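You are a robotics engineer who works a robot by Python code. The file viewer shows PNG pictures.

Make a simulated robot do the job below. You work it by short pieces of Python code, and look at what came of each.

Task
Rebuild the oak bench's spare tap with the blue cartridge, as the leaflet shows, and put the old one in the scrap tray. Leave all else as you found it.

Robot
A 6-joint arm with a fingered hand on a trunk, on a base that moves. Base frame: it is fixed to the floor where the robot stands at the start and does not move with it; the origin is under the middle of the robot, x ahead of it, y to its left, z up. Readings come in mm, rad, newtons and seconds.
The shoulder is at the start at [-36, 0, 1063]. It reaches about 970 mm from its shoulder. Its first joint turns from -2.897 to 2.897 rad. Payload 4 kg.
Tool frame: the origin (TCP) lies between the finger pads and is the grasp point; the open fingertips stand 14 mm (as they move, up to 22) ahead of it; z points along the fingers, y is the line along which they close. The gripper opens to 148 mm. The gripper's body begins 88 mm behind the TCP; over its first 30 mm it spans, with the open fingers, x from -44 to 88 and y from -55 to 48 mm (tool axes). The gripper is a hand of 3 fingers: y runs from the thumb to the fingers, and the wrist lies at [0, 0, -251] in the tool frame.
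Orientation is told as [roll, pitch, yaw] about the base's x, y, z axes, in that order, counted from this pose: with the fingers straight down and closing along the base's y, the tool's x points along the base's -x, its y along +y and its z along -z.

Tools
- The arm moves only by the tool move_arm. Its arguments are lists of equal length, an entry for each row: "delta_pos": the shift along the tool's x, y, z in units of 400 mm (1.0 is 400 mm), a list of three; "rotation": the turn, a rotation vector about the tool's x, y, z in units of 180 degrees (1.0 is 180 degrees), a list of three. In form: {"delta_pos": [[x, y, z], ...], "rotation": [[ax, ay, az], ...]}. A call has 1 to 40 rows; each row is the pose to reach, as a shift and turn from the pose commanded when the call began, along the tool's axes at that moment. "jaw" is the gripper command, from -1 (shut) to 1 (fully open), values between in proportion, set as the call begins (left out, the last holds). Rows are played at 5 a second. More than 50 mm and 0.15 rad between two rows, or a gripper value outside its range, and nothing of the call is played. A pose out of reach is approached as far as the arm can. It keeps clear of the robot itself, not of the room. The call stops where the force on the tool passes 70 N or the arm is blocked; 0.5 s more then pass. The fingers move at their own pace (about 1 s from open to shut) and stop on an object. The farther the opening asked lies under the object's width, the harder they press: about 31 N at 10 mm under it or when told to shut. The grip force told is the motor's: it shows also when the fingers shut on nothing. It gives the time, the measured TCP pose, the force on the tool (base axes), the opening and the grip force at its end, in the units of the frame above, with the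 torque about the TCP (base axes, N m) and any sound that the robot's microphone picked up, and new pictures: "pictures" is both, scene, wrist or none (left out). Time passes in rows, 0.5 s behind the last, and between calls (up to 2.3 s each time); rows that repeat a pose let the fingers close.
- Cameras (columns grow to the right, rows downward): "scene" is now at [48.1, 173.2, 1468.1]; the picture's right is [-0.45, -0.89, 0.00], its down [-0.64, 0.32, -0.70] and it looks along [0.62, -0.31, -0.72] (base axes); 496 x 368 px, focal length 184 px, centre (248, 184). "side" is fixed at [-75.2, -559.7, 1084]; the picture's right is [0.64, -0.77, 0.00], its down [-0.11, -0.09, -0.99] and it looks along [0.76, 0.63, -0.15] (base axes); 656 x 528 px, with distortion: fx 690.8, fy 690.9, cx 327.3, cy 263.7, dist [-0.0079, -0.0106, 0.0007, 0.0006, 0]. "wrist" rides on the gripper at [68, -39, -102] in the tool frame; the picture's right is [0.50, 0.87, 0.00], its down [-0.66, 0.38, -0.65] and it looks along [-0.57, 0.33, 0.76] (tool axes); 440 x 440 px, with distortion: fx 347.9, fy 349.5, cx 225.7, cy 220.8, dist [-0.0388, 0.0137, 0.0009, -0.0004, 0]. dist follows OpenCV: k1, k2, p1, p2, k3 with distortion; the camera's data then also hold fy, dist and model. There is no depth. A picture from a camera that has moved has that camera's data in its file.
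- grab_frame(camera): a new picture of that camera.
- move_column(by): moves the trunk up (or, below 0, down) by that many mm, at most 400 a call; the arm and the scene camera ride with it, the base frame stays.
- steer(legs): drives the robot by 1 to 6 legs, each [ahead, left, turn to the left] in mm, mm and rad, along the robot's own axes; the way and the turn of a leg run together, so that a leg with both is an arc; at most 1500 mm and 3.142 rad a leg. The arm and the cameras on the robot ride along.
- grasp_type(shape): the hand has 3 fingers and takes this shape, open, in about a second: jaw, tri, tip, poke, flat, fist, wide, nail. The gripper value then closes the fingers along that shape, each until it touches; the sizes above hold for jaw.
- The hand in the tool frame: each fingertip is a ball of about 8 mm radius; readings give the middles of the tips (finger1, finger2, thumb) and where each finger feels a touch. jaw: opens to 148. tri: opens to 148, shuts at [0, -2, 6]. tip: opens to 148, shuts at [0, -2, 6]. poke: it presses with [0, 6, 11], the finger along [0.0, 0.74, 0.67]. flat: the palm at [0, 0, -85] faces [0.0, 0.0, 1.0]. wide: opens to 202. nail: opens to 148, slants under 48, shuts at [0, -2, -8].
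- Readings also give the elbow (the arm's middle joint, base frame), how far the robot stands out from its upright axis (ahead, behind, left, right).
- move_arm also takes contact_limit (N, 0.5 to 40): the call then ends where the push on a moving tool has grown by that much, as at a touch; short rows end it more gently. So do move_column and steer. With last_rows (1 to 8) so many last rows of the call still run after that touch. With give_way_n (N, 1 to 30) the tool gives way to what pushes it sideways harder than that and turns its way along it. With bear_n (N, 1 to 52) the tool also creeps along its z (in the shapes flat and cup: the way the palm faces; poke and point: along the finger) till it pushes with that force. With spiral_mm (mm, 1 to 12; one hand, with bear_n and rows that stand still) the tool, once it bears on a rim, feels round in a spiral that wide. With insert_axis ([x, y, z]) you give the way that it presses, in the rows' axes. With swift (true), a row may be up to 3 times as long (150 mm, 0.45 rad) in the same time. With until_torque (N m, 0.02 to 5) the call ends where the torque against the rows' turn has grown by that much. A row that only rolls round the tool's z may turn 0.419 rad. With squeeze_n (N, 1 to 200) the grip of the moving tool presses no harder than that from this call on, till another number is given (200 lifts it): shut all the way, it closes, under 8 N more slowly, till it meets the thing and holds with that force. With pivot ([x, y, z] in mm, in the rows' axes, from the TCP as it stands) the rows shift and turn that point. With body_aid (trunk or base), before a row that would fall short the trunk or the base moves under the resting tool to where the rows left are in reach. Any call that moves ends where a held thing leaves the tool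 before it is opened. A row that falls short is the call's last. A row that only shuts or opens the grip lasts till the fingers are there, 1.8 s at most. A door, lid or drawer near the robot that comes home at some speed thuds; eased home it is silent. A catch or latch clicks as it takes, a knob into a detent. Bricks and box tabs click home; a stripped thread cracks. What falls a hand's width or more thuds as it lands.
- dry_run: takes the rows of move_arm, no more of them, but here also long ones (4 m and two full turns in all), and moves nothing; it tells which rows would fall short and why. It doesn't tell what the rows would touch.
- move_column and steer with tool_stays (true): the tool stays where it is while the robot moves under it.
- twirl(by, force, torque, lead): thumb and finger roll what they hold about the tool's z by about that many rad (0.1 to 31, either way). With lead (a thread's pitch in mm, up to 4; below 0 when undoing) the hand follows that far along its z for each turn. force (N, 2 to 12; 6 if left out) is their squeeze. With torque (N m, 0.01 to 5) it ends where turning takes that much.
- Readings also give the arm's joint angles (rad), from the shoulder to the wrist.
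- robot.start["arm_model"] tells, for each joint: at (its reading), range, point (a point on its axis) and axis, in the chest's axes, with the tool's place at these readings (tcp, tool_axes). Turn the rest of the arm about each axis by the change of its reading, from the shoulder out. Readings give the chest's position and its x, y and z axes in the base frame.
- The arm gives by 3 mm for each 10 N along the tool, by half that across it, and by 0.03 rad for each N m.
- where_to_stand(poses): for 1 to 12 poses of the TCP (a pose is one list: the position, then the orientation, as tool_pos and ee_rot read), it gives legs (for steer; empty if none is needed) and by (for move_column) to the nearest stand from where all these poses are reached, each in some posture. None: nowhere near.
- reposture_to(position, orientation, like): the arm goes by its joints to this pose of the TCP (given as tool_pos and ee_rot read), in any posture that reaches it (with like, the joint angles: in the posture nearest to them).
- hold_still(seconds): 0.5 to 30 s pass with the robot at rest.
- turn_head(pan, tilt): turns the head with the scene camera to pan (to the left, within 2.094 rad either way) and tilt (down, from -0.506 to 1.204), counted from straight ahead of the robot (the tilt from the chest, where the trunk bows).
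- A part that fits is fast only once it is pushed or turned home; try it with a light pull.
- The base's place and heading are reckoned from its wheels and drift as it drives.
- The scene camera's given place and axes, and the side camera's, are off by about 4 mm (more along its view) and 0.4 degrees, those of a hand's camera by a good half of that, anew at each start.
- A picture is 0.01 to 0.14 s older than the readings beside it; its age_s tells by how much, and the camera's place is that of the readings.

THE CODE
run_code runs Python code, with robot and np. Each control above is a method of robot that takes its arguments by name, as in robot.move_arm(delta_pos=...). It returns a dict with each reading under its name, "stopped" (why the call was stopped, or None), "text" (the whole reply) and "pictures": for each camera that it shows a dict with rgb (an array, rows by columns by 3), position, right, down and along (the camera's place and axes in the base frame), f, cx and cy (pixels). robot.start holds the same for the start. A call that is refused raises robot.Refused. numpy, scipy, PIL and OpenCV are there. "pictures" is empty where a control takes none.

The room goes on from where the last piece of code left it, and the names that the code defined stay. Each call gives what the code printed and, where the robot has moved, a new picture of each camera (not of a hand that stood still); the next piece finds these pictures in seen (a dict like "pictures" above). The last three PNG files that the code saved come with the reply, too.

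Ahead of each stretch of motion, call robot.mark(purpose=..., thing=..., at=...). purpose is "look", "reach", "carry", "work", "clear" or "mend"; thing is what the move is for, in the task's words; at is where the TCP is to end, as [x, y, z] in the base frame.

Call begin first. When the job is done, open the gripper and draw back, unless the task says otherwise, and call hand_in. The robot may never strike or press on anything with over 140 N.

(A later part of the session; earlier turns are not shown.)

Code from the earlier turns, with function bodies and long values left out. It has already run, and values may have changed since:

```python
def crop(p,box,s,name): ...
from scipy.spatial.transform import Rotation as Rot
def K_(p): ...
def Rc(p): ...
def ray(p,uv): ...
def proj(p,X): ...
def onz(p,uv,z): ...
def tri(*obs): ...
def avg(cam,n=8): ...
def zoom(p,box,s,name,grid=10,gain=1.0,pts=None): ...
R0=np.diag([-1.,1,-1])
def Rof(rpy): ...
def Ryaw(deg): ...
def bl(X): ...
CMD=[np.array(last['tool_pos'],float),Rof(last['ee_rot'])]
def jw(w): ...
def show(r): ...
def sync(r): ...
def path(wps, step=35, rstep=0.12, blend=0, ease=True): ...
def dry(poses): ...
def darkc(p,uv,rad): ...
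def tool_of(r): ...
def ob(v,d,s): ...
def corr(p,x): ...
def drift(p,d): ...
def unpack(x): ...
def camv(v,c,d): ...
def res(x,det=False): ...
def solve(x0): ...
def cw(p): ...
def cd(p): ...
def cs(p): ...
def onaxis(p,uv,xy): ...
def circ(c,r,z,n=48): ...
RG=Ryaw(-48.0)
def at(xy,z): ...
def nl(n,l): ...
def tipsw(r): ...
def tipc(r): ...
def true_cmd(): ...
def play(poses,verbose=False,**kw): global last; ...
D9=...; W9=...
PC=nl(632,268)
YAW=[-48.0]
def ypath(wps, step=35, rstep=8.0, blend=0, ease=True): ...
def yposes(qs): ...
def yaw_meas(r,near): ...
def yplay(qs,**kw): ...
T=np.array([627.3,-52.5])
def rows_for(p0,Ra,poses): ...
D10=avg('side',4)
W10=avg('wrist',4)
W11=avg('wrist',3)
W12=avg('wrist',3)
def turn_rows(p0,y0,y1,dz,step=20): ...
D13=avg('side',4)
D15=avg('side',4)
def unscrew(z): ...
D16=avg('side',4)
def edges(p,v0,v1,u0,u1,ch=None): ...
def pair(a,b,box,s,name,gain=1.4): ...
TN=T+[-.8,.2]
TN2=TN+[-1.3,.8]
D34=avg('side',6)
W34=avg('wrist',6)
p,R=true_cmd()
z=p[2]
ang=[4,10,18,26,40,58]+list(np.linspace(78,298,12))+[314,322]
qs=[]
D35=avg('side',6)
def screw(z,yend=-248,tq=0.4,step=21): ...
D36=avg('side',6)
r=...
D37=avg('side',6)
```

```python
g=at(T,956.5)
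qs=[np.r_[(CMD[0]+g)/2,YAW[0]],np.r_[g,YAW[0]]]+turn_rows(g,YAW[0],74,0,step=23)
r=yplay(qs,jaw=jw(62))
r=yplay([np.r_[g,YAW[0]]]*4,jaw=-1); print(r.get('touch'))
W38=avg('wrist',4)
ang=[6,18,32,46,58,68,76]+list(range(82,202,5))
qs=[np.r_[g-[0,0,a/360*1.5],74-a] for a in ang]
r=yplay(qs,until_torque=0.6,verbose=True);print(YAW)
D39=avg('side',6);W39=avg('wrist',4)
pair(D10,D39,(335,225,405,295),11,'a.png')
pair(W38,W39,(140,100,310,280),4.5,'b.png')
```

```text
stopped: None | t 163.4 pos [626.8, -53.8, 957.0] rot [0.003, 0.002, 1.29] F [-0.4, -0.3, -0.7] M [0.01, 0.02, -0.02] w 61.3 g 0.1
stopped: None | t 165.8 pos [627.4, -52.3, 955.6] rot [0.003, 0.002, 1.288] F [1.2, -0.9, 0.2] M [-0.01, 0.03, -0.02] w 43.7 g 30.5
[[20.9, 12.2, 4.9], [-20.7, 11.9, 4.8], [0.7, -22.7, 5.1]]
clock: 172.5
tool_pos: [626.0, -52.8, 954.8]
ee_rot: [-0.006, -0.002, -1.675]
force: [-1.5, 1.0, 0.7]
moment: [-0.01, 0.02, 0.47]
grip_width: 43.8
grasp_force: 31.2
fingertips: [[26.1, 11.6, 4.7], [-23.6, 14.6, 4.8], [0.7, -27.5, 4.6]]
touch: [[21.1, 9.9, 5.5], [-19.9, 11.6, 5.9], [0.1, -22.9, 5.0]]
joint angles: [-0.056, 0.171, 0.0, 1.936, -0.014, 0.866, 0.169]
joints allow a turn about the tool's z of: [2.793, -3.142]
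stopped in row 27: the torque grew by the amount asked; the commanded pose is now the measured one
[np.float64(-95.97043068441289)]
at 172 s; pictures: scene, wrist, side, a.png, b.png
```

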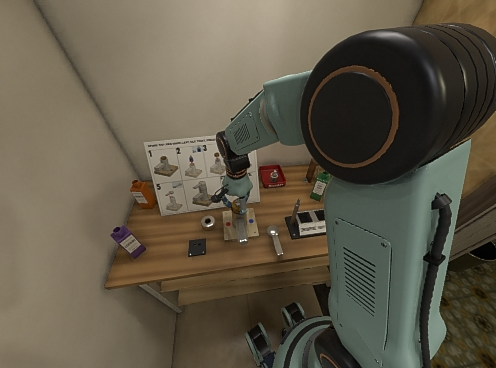

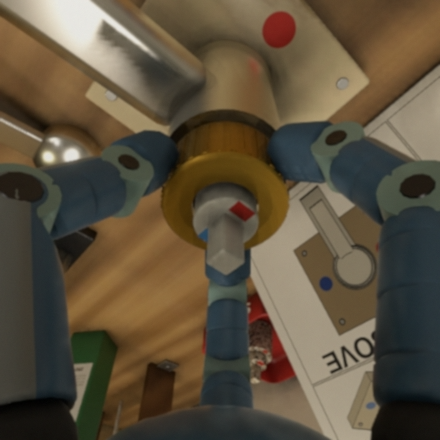

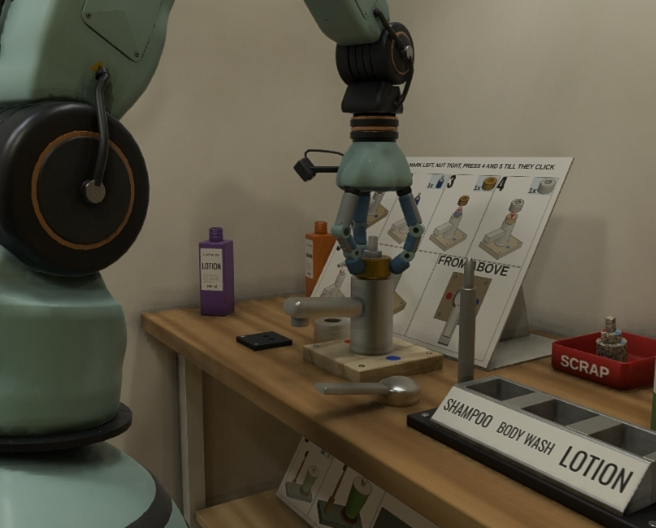

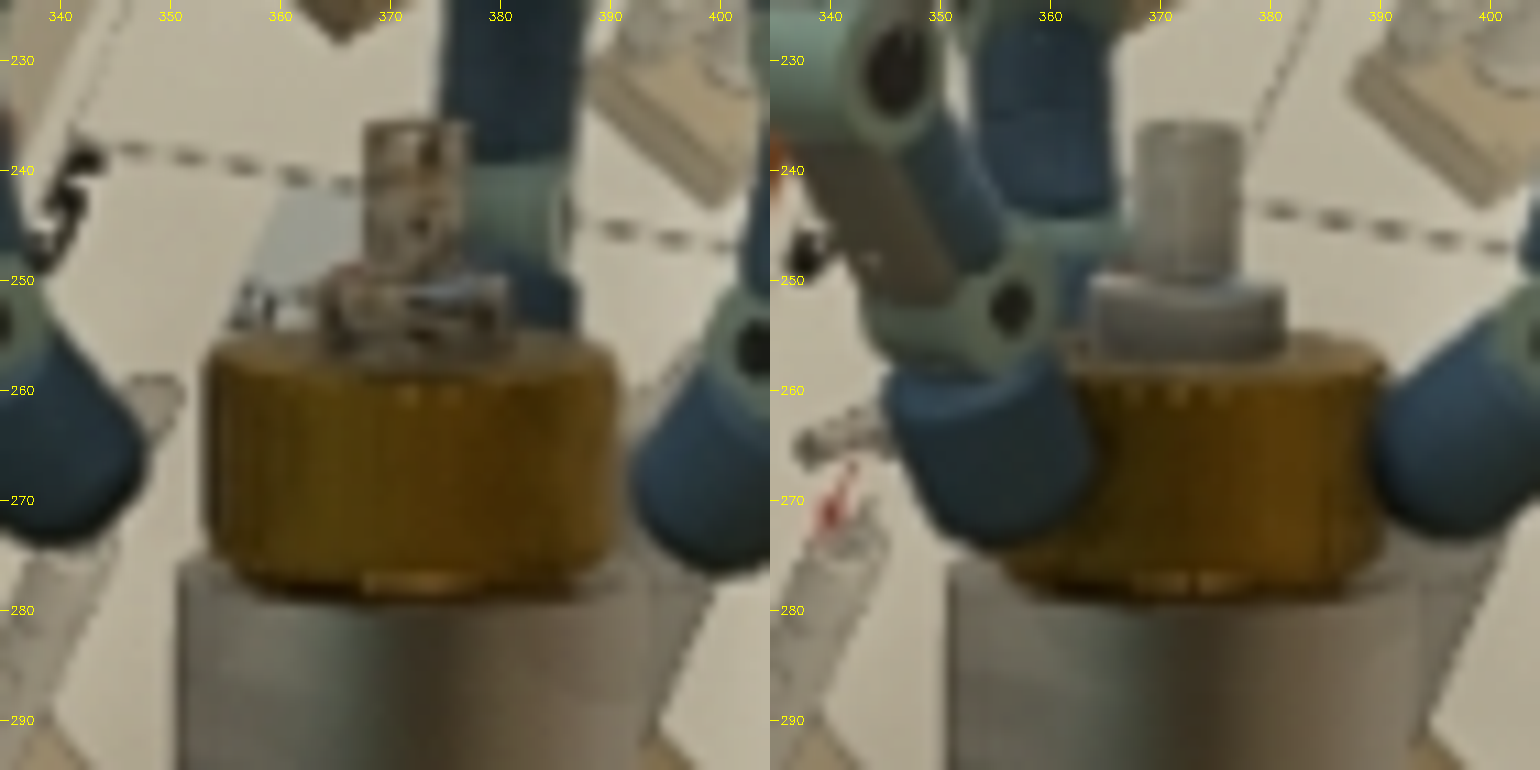

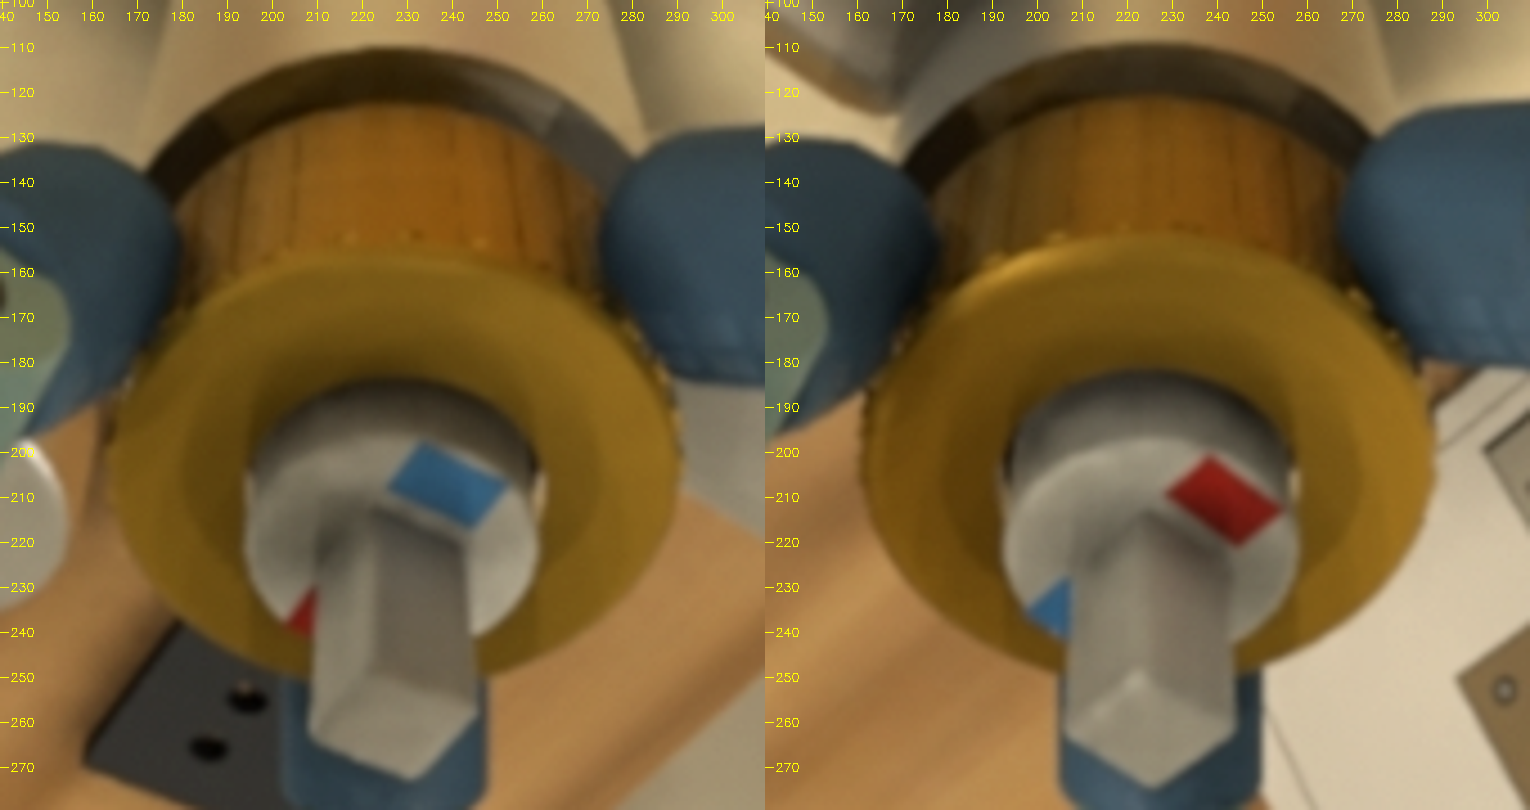

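```python
g=CMD[0].copy();y0=YAW[0]
qs=[np.r_[g,y0-a] for a in np.arange(1.5,19,1.5)]
r=yplay(qs,until_torque=0.4,verbose=True);print(YAW,YAW[0]-y0)
W40=avg('wrist',6);D40=avg('side',6)
pair(W39,W40,(150,100,300,200),5,'b.png',gain=1.8)
```

```text
clock: 177.1
tool_pos: [623.6, -52.6, 954.7]
ee_rot: [-0.002, -0.005, -1.927]
force: [-3.6, 2.7, 0.6]
moment: [-0.02, -0.01, 0.78]
grip_width: 43.3
grasp_force: 31.2
fingertips: [[26.1, 11.6, 4.7], [-25.0, 11.0, 5.4], [0.2, -26.0, 4.0]]
touch: [[21.3, 9.9, 5.7], [-21.0, 11.7, 4.9], [0.1, -21.4, 4.4]]
joint angles: [-0.058, 0.169, 0.0, 1.939, -0.016, 0.866, 0.424]
joints allow a turn about the tool's z of: [2.443, -3.316]
stopped in row 12: the torque grew by the amount asked; the commanded pose is now the measured one
[np.float64(-110.40896712170964)] -14.438536437296747
at 177 s; pictures: scene, wrist, side, b.png
```

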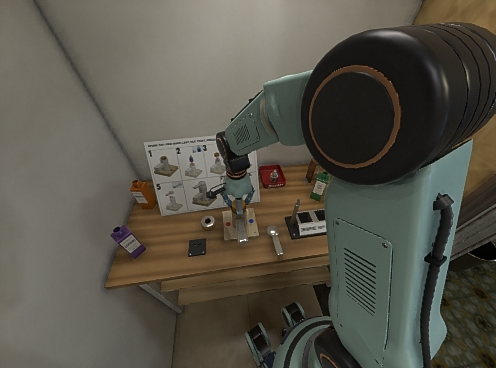

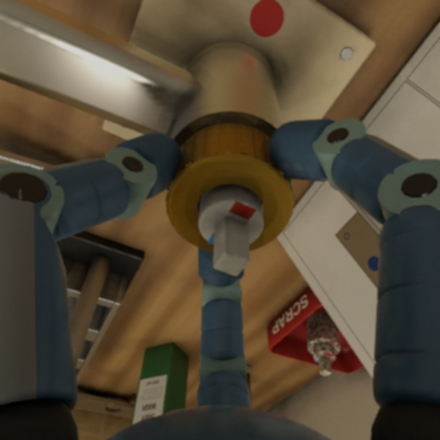

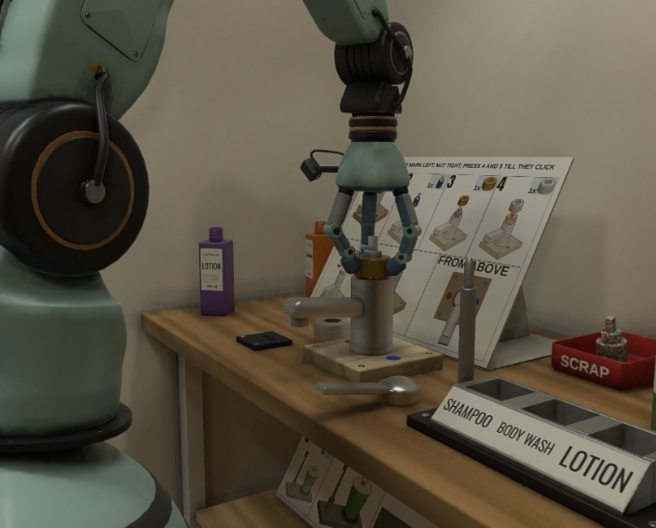

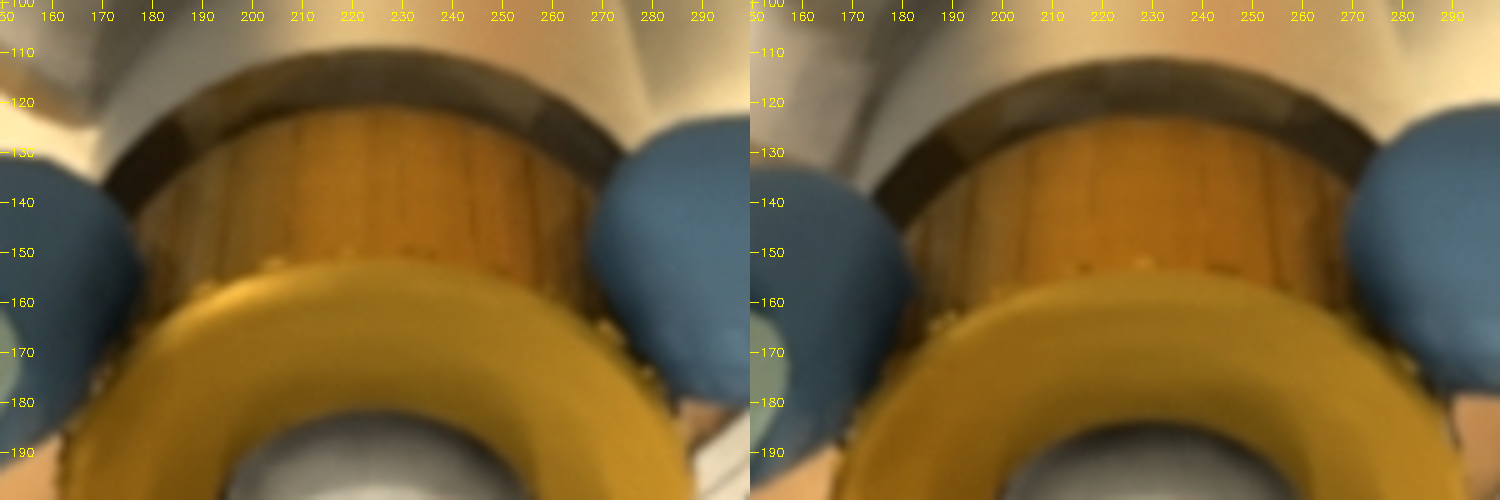

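```python
from scipy.ndimage import gaussian_filter1d
def vedge(p,u0,u1,v,half=3,ch=None):
    a=p['rgb'][:,u0:u1].astype(float).mean(1)
    g=np.linalg.norm(np.diff(a,axis=0),axis=1) if ch is None else np.abs(np.diff(a@np.array(ch,float)))
    k=int(round(v)); idx=np.arange(k-half,k+half); j=idx[np.argmax(g[idx])]
    w=g[j-2:j+3]**2; return round(float((w*(np.arange(j-2,j+3)+.5)).sum()/w.sum()),2)
def gap(W,uc,vb,vn,vh):
    b=vedge(W,uc-5,uc+6,vb);n=vedge(W,uc-5,uc+6,vn,ch=[1,0,-1]);h=vedge(W,uc-3,uc+4,vh,ch=[1,0,-1]);return b,n,h,round(n-b,2),round(h-b,2)
print('W10 orig',gap(W10,228,115.5,127,188))
print('W11 orig',gap(W11,228,116,127.5,189.5))
print('W12 +59',gap(W12,226,115.5,127,189))
print('W38 -175',gap(W38,227,110,122,183))
print('W39',gap(W39,225,109,121,181.5))
print('W40',gap(W40,230,111,123,183.5))
for nm,D in [('D9',D9),('D10',D10),('D13 +319',D13),('D37 -175',D37),('D39',D39),('D40',D40)]:
    print(nm,[vedge(D,u,u+4,255,half=3,ch=[0,0,1]) for u in (356,383)],[vedge(D,u,u+5,258,half=2,ch=[0,0,1]) for u in (364,376)])
pair(D10,D40,(345,240,400,290),14,'a.png',gain=1.6)
pair(W11,W40,(190,100,270,200),9,'b.png',gain=1.8)
```

```text
W10 orig (114.92, 127.4, 187.17, 12.48, 72.25)
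W11 orig (115.84, 128.01, 188.16, 12.17, 72.32)
W12 +59 (115.0, 127.68, 188.02, 12.68, 73.02)
W38 -175 (110.01, 122.88, 183.11, 12.87, 73.1)
W39 (108.96, 120.99, 181.35, 12.03, 72.39)
W40 (110.94, 123.39, 183.58, 12.45, 72.64)
D9 [253.69, 254.64] [259.13, 259.46]
D10 [257.53, 254.56] [258.36, 258.94]
D13 +319 [253.51, 255.79] [258.45, 256.63]
D37 -175 [257.45, 258.2] [258.78, 258.98]
D39 [254.8, 254.73] [258.85, 259.01]
D40 [254.95, 254.74] [258.89, 259.01]
at 177 s; pictures: a.png, b.png
```

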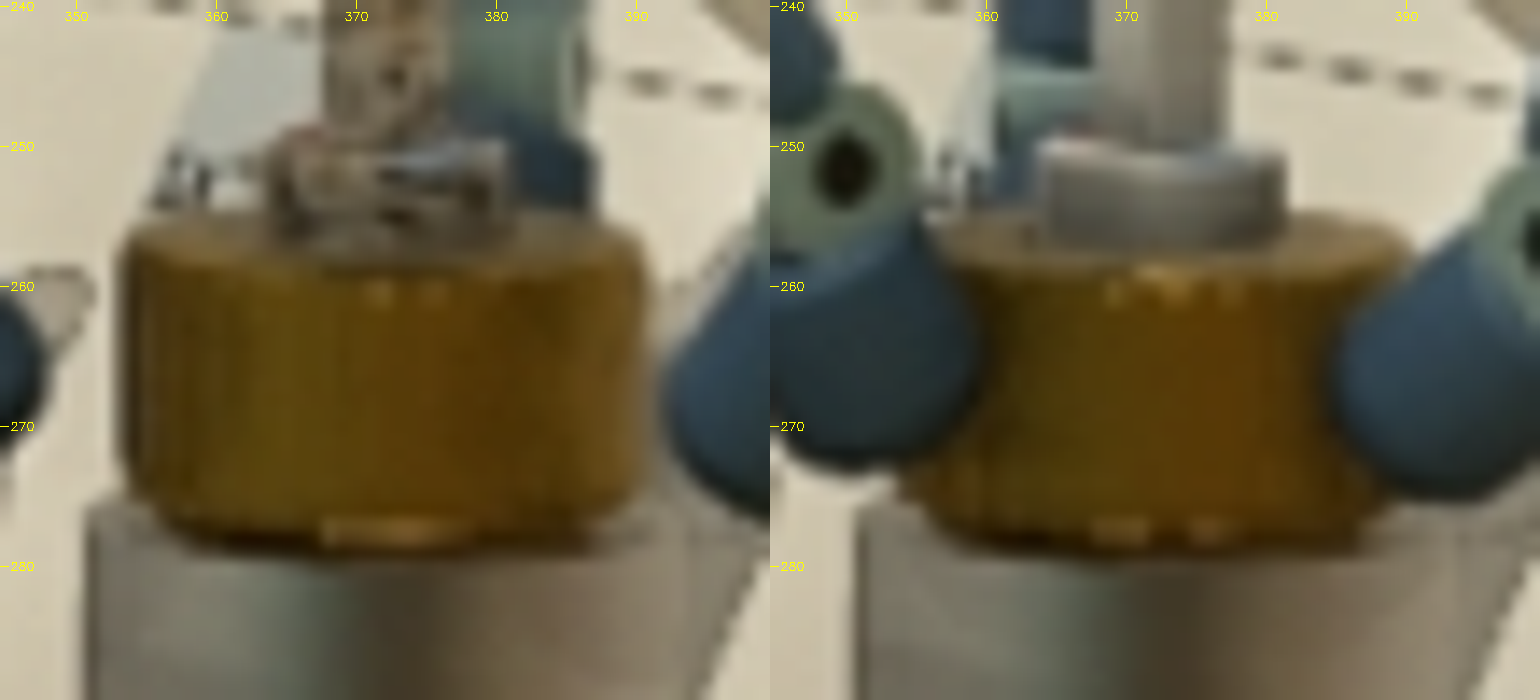

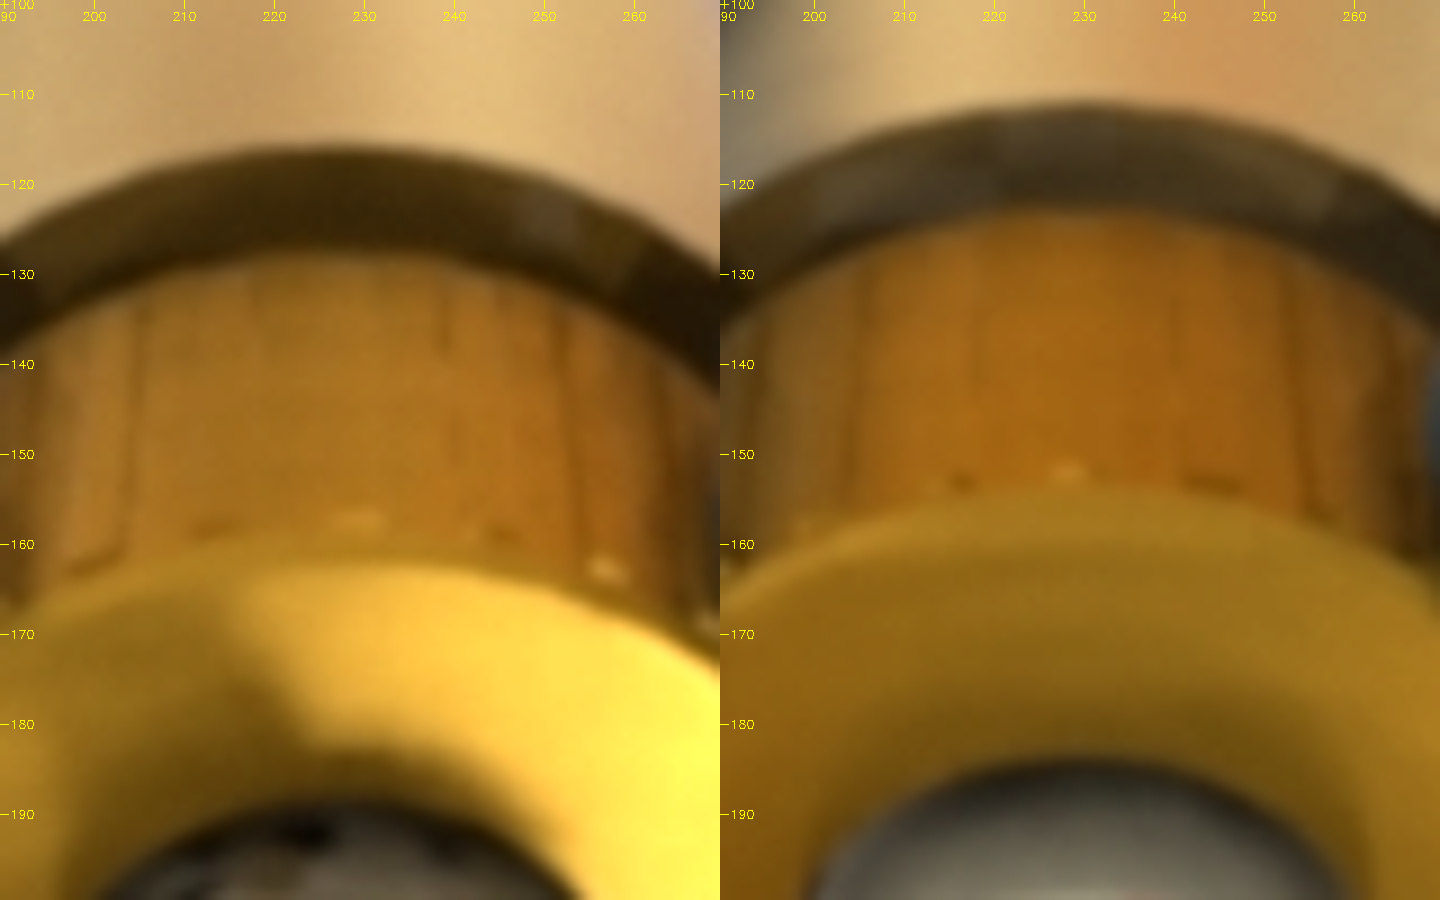

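```python
g=CMD[0].copy();y0=YAW[0]
A=np.arange(2,25,2.)
qs=[np.r_[g+(at(T,g[2])-g)*min(1,(i+1)/6)*.5,y0-a] for i,a in enumerate(A)]
r=yplay(qs,until_torque=0.42,verbose=True);print(YAW,YAW[0]-y0)
W41=avg('wrist',6);D41=avg('side',6)
pair(W40,W41,(150,100,300,200),5,'b.png',gain=1.8)
pair(D40,D41,(345,240,400,290),14,'a.png',gain=1.8)
```

```text
clock: 181.6
tool_pos: [626.5, -50.5, 955.2]
ee_rot: [-0.006, -0.011, -2.334]
force: [-0.6, 5.8, 0.2]
moment: [-0.09, 0.09, 1.1]
grip_width: 42.8
grasp_force: 31.0
fingertips: [[27.2, 3.2, 4.0], [-24.5, 18.4, 5.2], [-0.4, -26.9, 4.9]]
touch: [[21.8, 3.4, 3.9], [-20.8, 15.3, 5.3], [0.0, -21.6, 5.5]]
joint angles: [-0.061, 0.176, 0.0, 1.927, -0.016, 0.876, 0.834]
joints allow a turn about the tool's z of: [2.094, -3.84]
[np.float64(-134.40896712170962)] -23.999999999999986
at 182 s; pictures: scene, wrist, side, b.png, a.png
```

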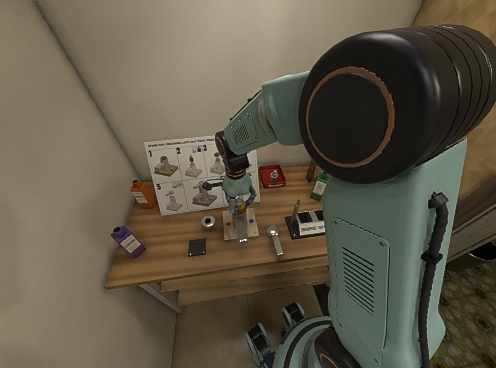

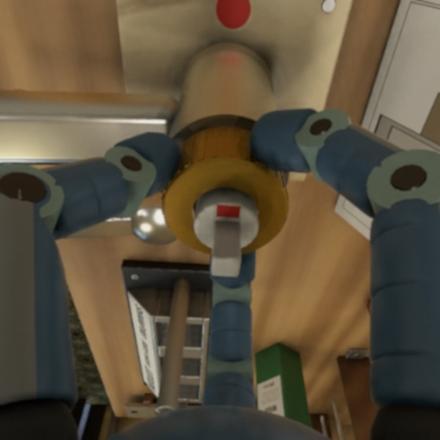

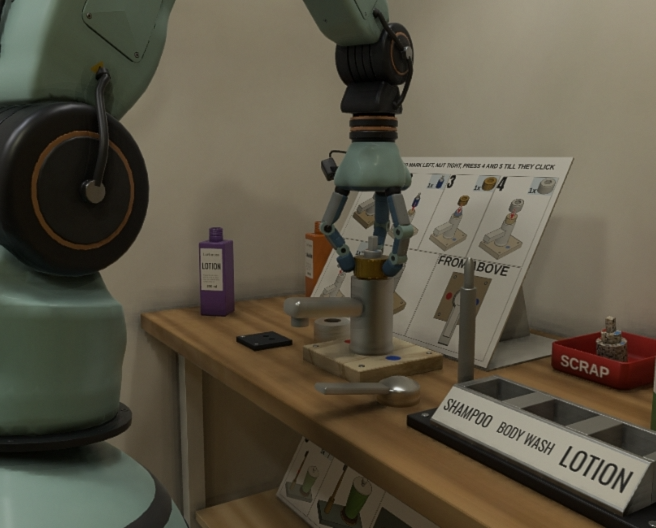

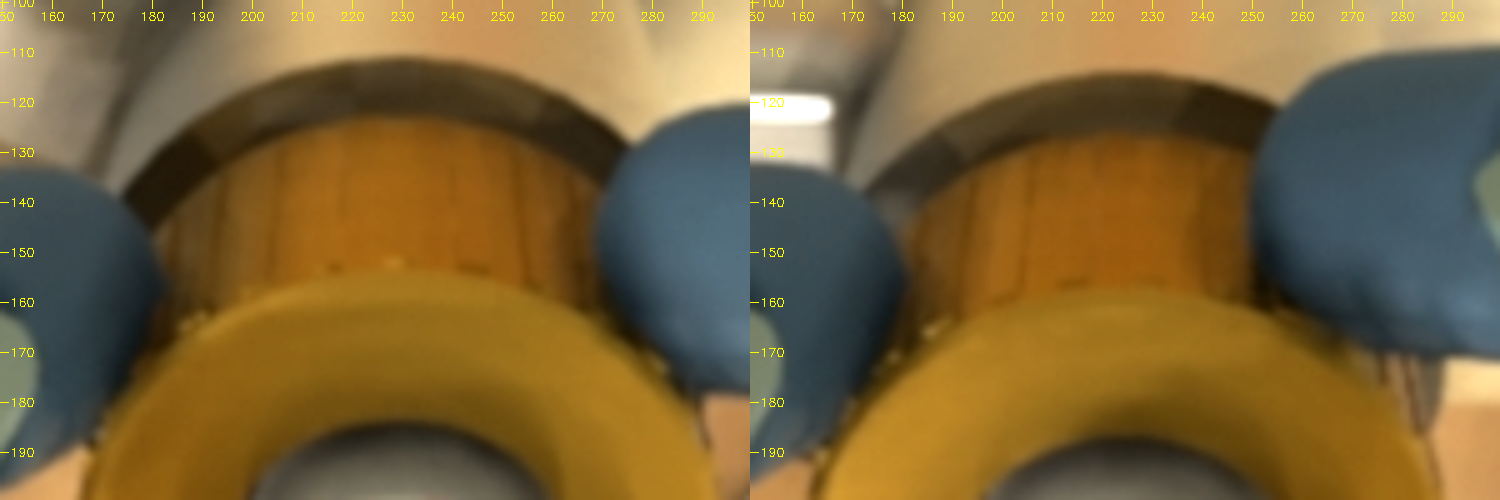

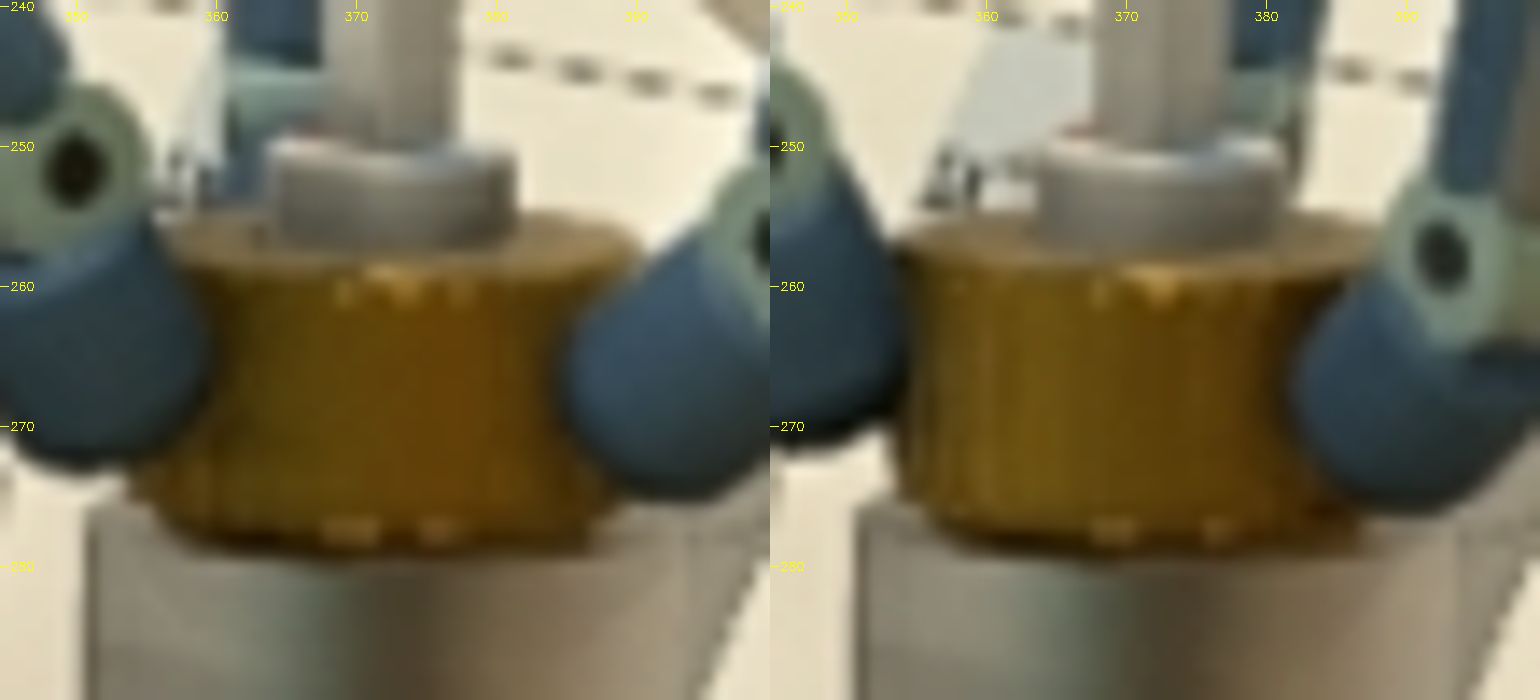

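```python
p,R=true_cmd();print(p,CMD[0],Rot.from_matrix(R@R0.T).as_euler('xyz').round(4).tolist())
CMD[0]=p.copy()
robot.mark(purpose='clear',thing="spare tap's nut",at=[*T,957])
r=yplay([np.r_[p,YAW[0]+1],np.r_[at(T,p[2]+1),YAW[0]+2]],jaw=jw(70))
robot.mark(purpose='reach',thing="spare tap's collar",at=[*PC,844])
qs=ypath([(at(T,1015),-108),(at(T+(PC-T)*.5,1026),-85),(at(PC,1000),-62),(at(PC,920),-48),(at(PC,844),-48)],step=35,rstep=8.2,blend=22)
r=yplay(qs,verbose=True);print(tipc(r))
W42=avg('wrist',4);D42=avg('side',6)
zoom(W42,(130,90,320,290),4.5,'a.png',gain=1.4)
pair(D9,D42,(345,228,400,290),13,'b.png',gain=1.6)
```

```text
[626.87 -53.08 954.04] [625.45 -52.55 954.7 ] [0.001, -0.0065, -2.3819]
stopped: None | t 183.5 pos [628.6, -52.2, 955.4] rot [0.0, -0.009, -2.339] F [0.2, 0.0, 0.2] M [0.01, 0.02, -0.01] w 71.2 g 0.1
clock: 187.2
tool_pos: [685.5, 56.4, 844.1]
ee_rot: [-0.006, 0.007, -0.863]
force: [-0.3, 0.9, 0.0]
moment: [-0.03, -0.03, -0.03]
grip_width: 70.9
grasp_force: 0.0
fingertips: [[38.5, 20.9, 6.2], [-36.8, 21.0, 5.7], [-0.5, -43.1, 4.6]]
joint angles: [-0.262, 0.522, 0.0, 1.721, -0.063, 0.738, -0.403]
joints allow a turn about the tool's z of: [3.316, -2.618]
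(array([684.9 ,  57.02]), np.float64(35.09498634774452), array([838.04, 838.02, 839.76]))
at 187 s; pictures: scene, wrist, side, a.png, b.png
```

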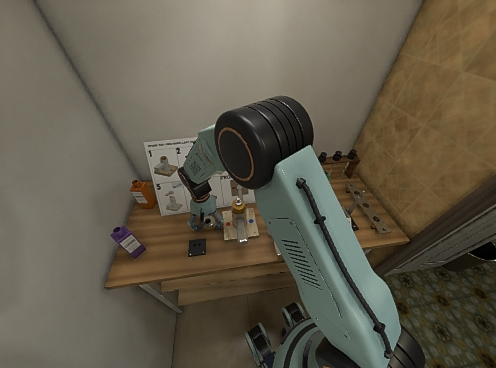

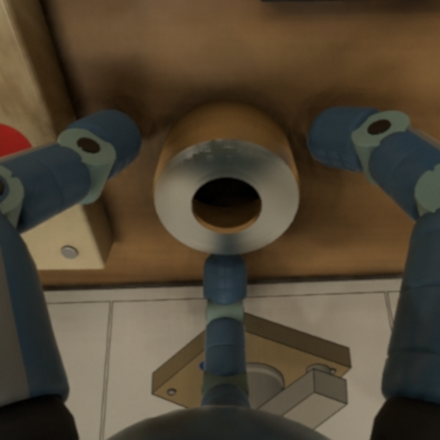

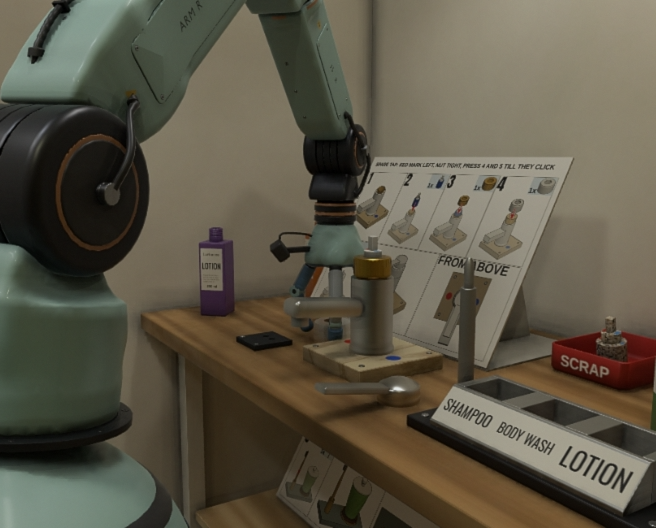

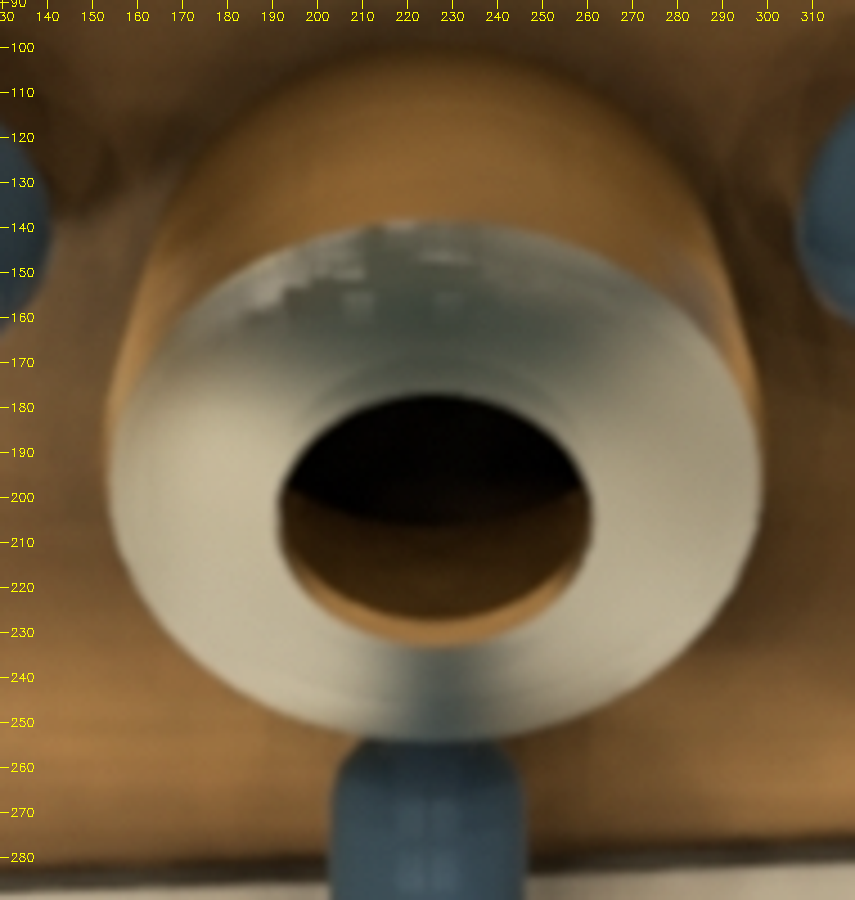

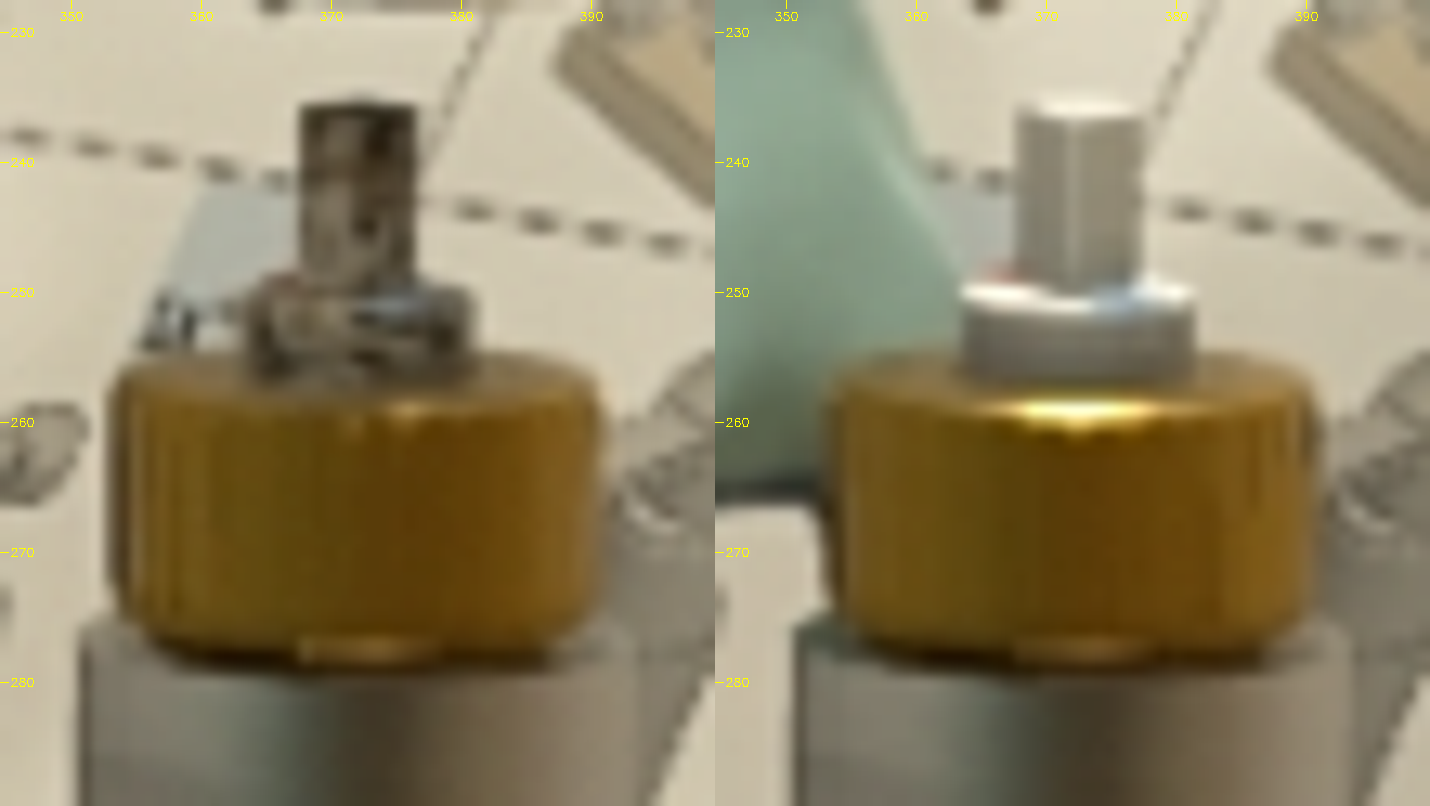

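```python
p,R=true_cmd();print(p,CMD[0],Rot.from_matrix(R@R0.T).as_euler('xyz').round(4).tolist())
CMD[0]=p.copy();CMD[1]=Rof([-0.004,0.005,-0.863])
g=np.array([682.6,59.0,843.2])
r=play([((p+g)/2,RG)]+[(g,RG)]*5,jaw=-1,verbose=True);YAW[0]=-48.;print(tipc(r))
W43=avg('wrist',4)
pair(W9,W43,(135,90,315,280),4.2,'a.png')
```

```text
[685.75  57.84 843.16] [683.88  59.58 844.  ] [-0.0021, 0.0081, -0.869]
clock: 188.7
tool_pos: [682.9, 59.0, 843.7]
ee_rot: [-0.002, -0.001, -0.839]
force: [0.1, 0.5, -0.5]
mean force: [-0.14, -0.17, 0.33]
moment: [0.02, -0.01, -0.03]
grip_width: 51.0
grasp_force: 31.4
fingertips: [[27.7, 16.5, 4.8], [-27.1, 17.7, 5.5], [0.2, -31.0, 5.6]]
touch: [[24.1, 13.4, 4.2], [-22.9, 13.4, 5.4], [0.0, -27.0, 6.2]]
joint angles: [-0.269, 0.513, 0.0, 1.738, -0.073, 0.724, -0.414]
joints allow a turn about the tool's z of: [3.316, -2.618]
(array([683.57,  59.52]), np.float64(23.860011190420654), array([838.84, 838.19, 838.16]))
at 189 s; pictures: scene, wrist, side, a.png
```

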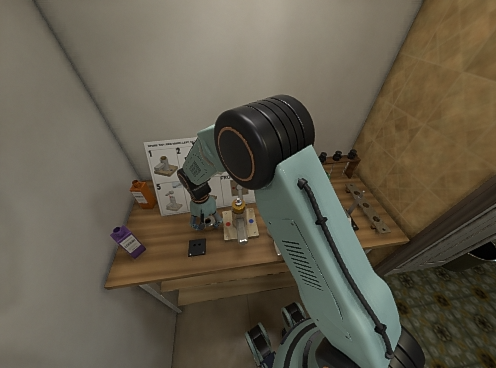

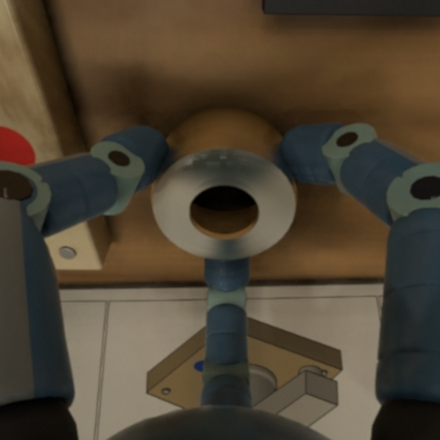

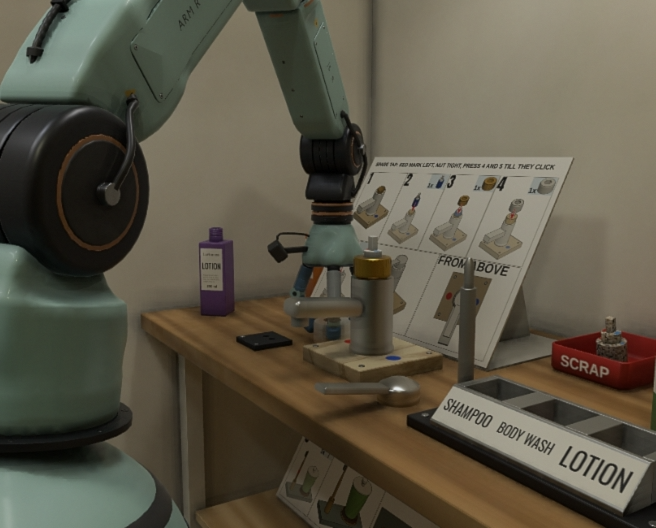

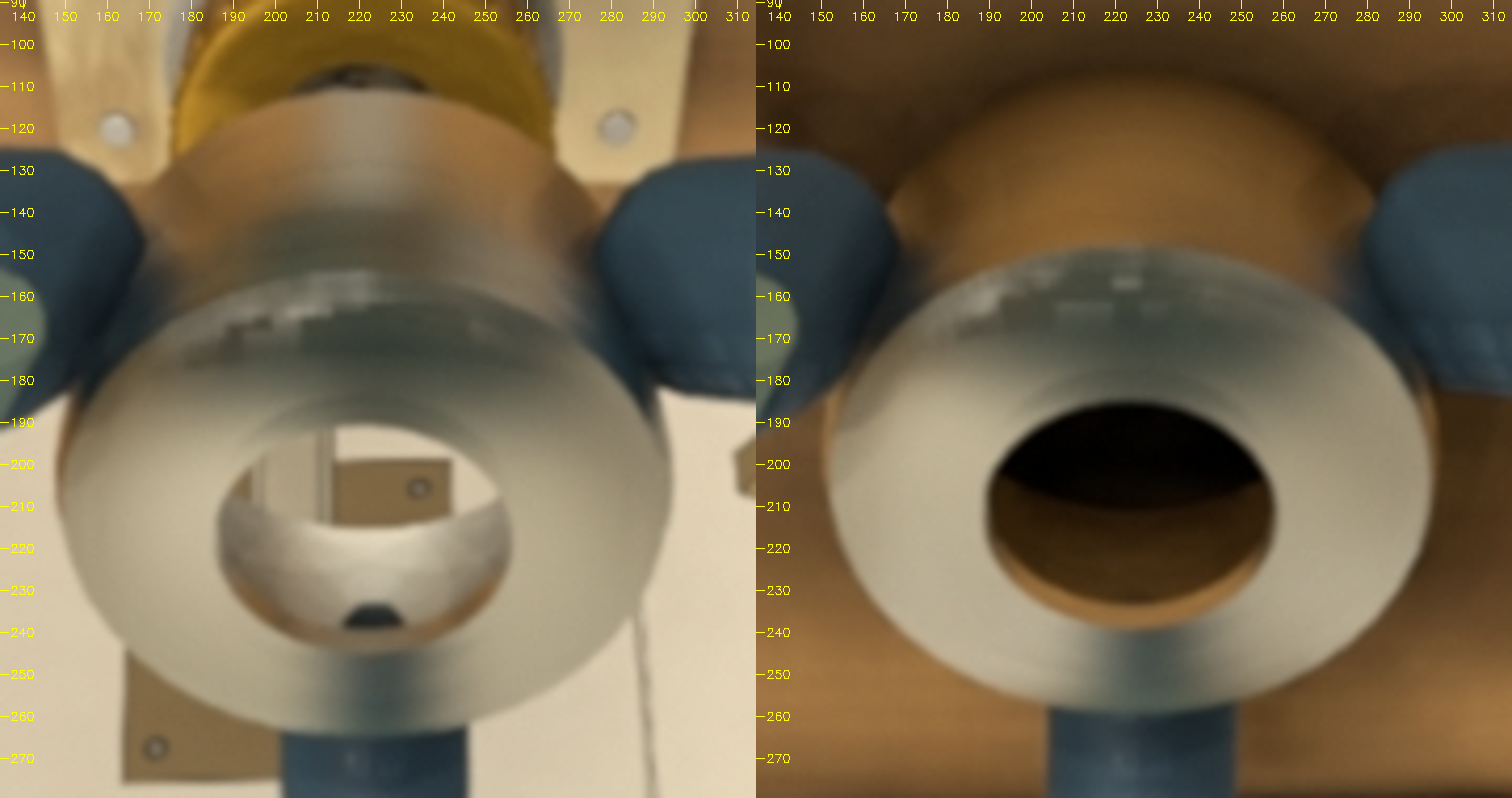

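```python
robot.mark(purpose='carry',thing="spare tap's collar",at=[*T,957])
ps=path([(at(g[:2],1010),RG),(at(g[:2]+(T-g[:2])*.5,1034),RG),(at(T,1030),RG),(at(T,1005),RG),(at(T,988),RG)],step=33,blend=20)
r=play(ps,verbose=True);print(tipc(r))
D44=avg('side',6);W44=avg('wrist',6)
zoom(D44,(330,200,420,295),10,'a.png',gain=1.5)
zoom(W44,(135,60,315,280),5,'b.png',gain=1.4)
```

```text
clock: 191.7
tool_pos: [628.6, -53.1, 988.5]
ee_rot: [-0.004, -0.001, -0.839]
force: [-0.4, 0.4, 0.2]
moment: [0.0, 0.01, 0.0]
grip_width: 51.0
grasp_force: 31.2
fingertips: [[27.7, 16.5, 4.8], [-27.1, 17.7, 5.5], [0.2, -31.0, 5.6]]
touch: [[23.6, 13.9, 6.2], [-23.8, 13.6, 4.4], [-1.2, -27.7, 5.1]]
joint angles: [-0.058, 0.127, 0.0, 1.89, -0.016, 0.951, -0.667]
joints allow a turn about the tool's z of: [3.665, -2.269]
(array([629.26, -52.59]), np.float64(23.860205698575545), array([983.61, 982.96, 983.02]))
at 192 s; pictures: scene, wrist, side, a.png, b.png
```

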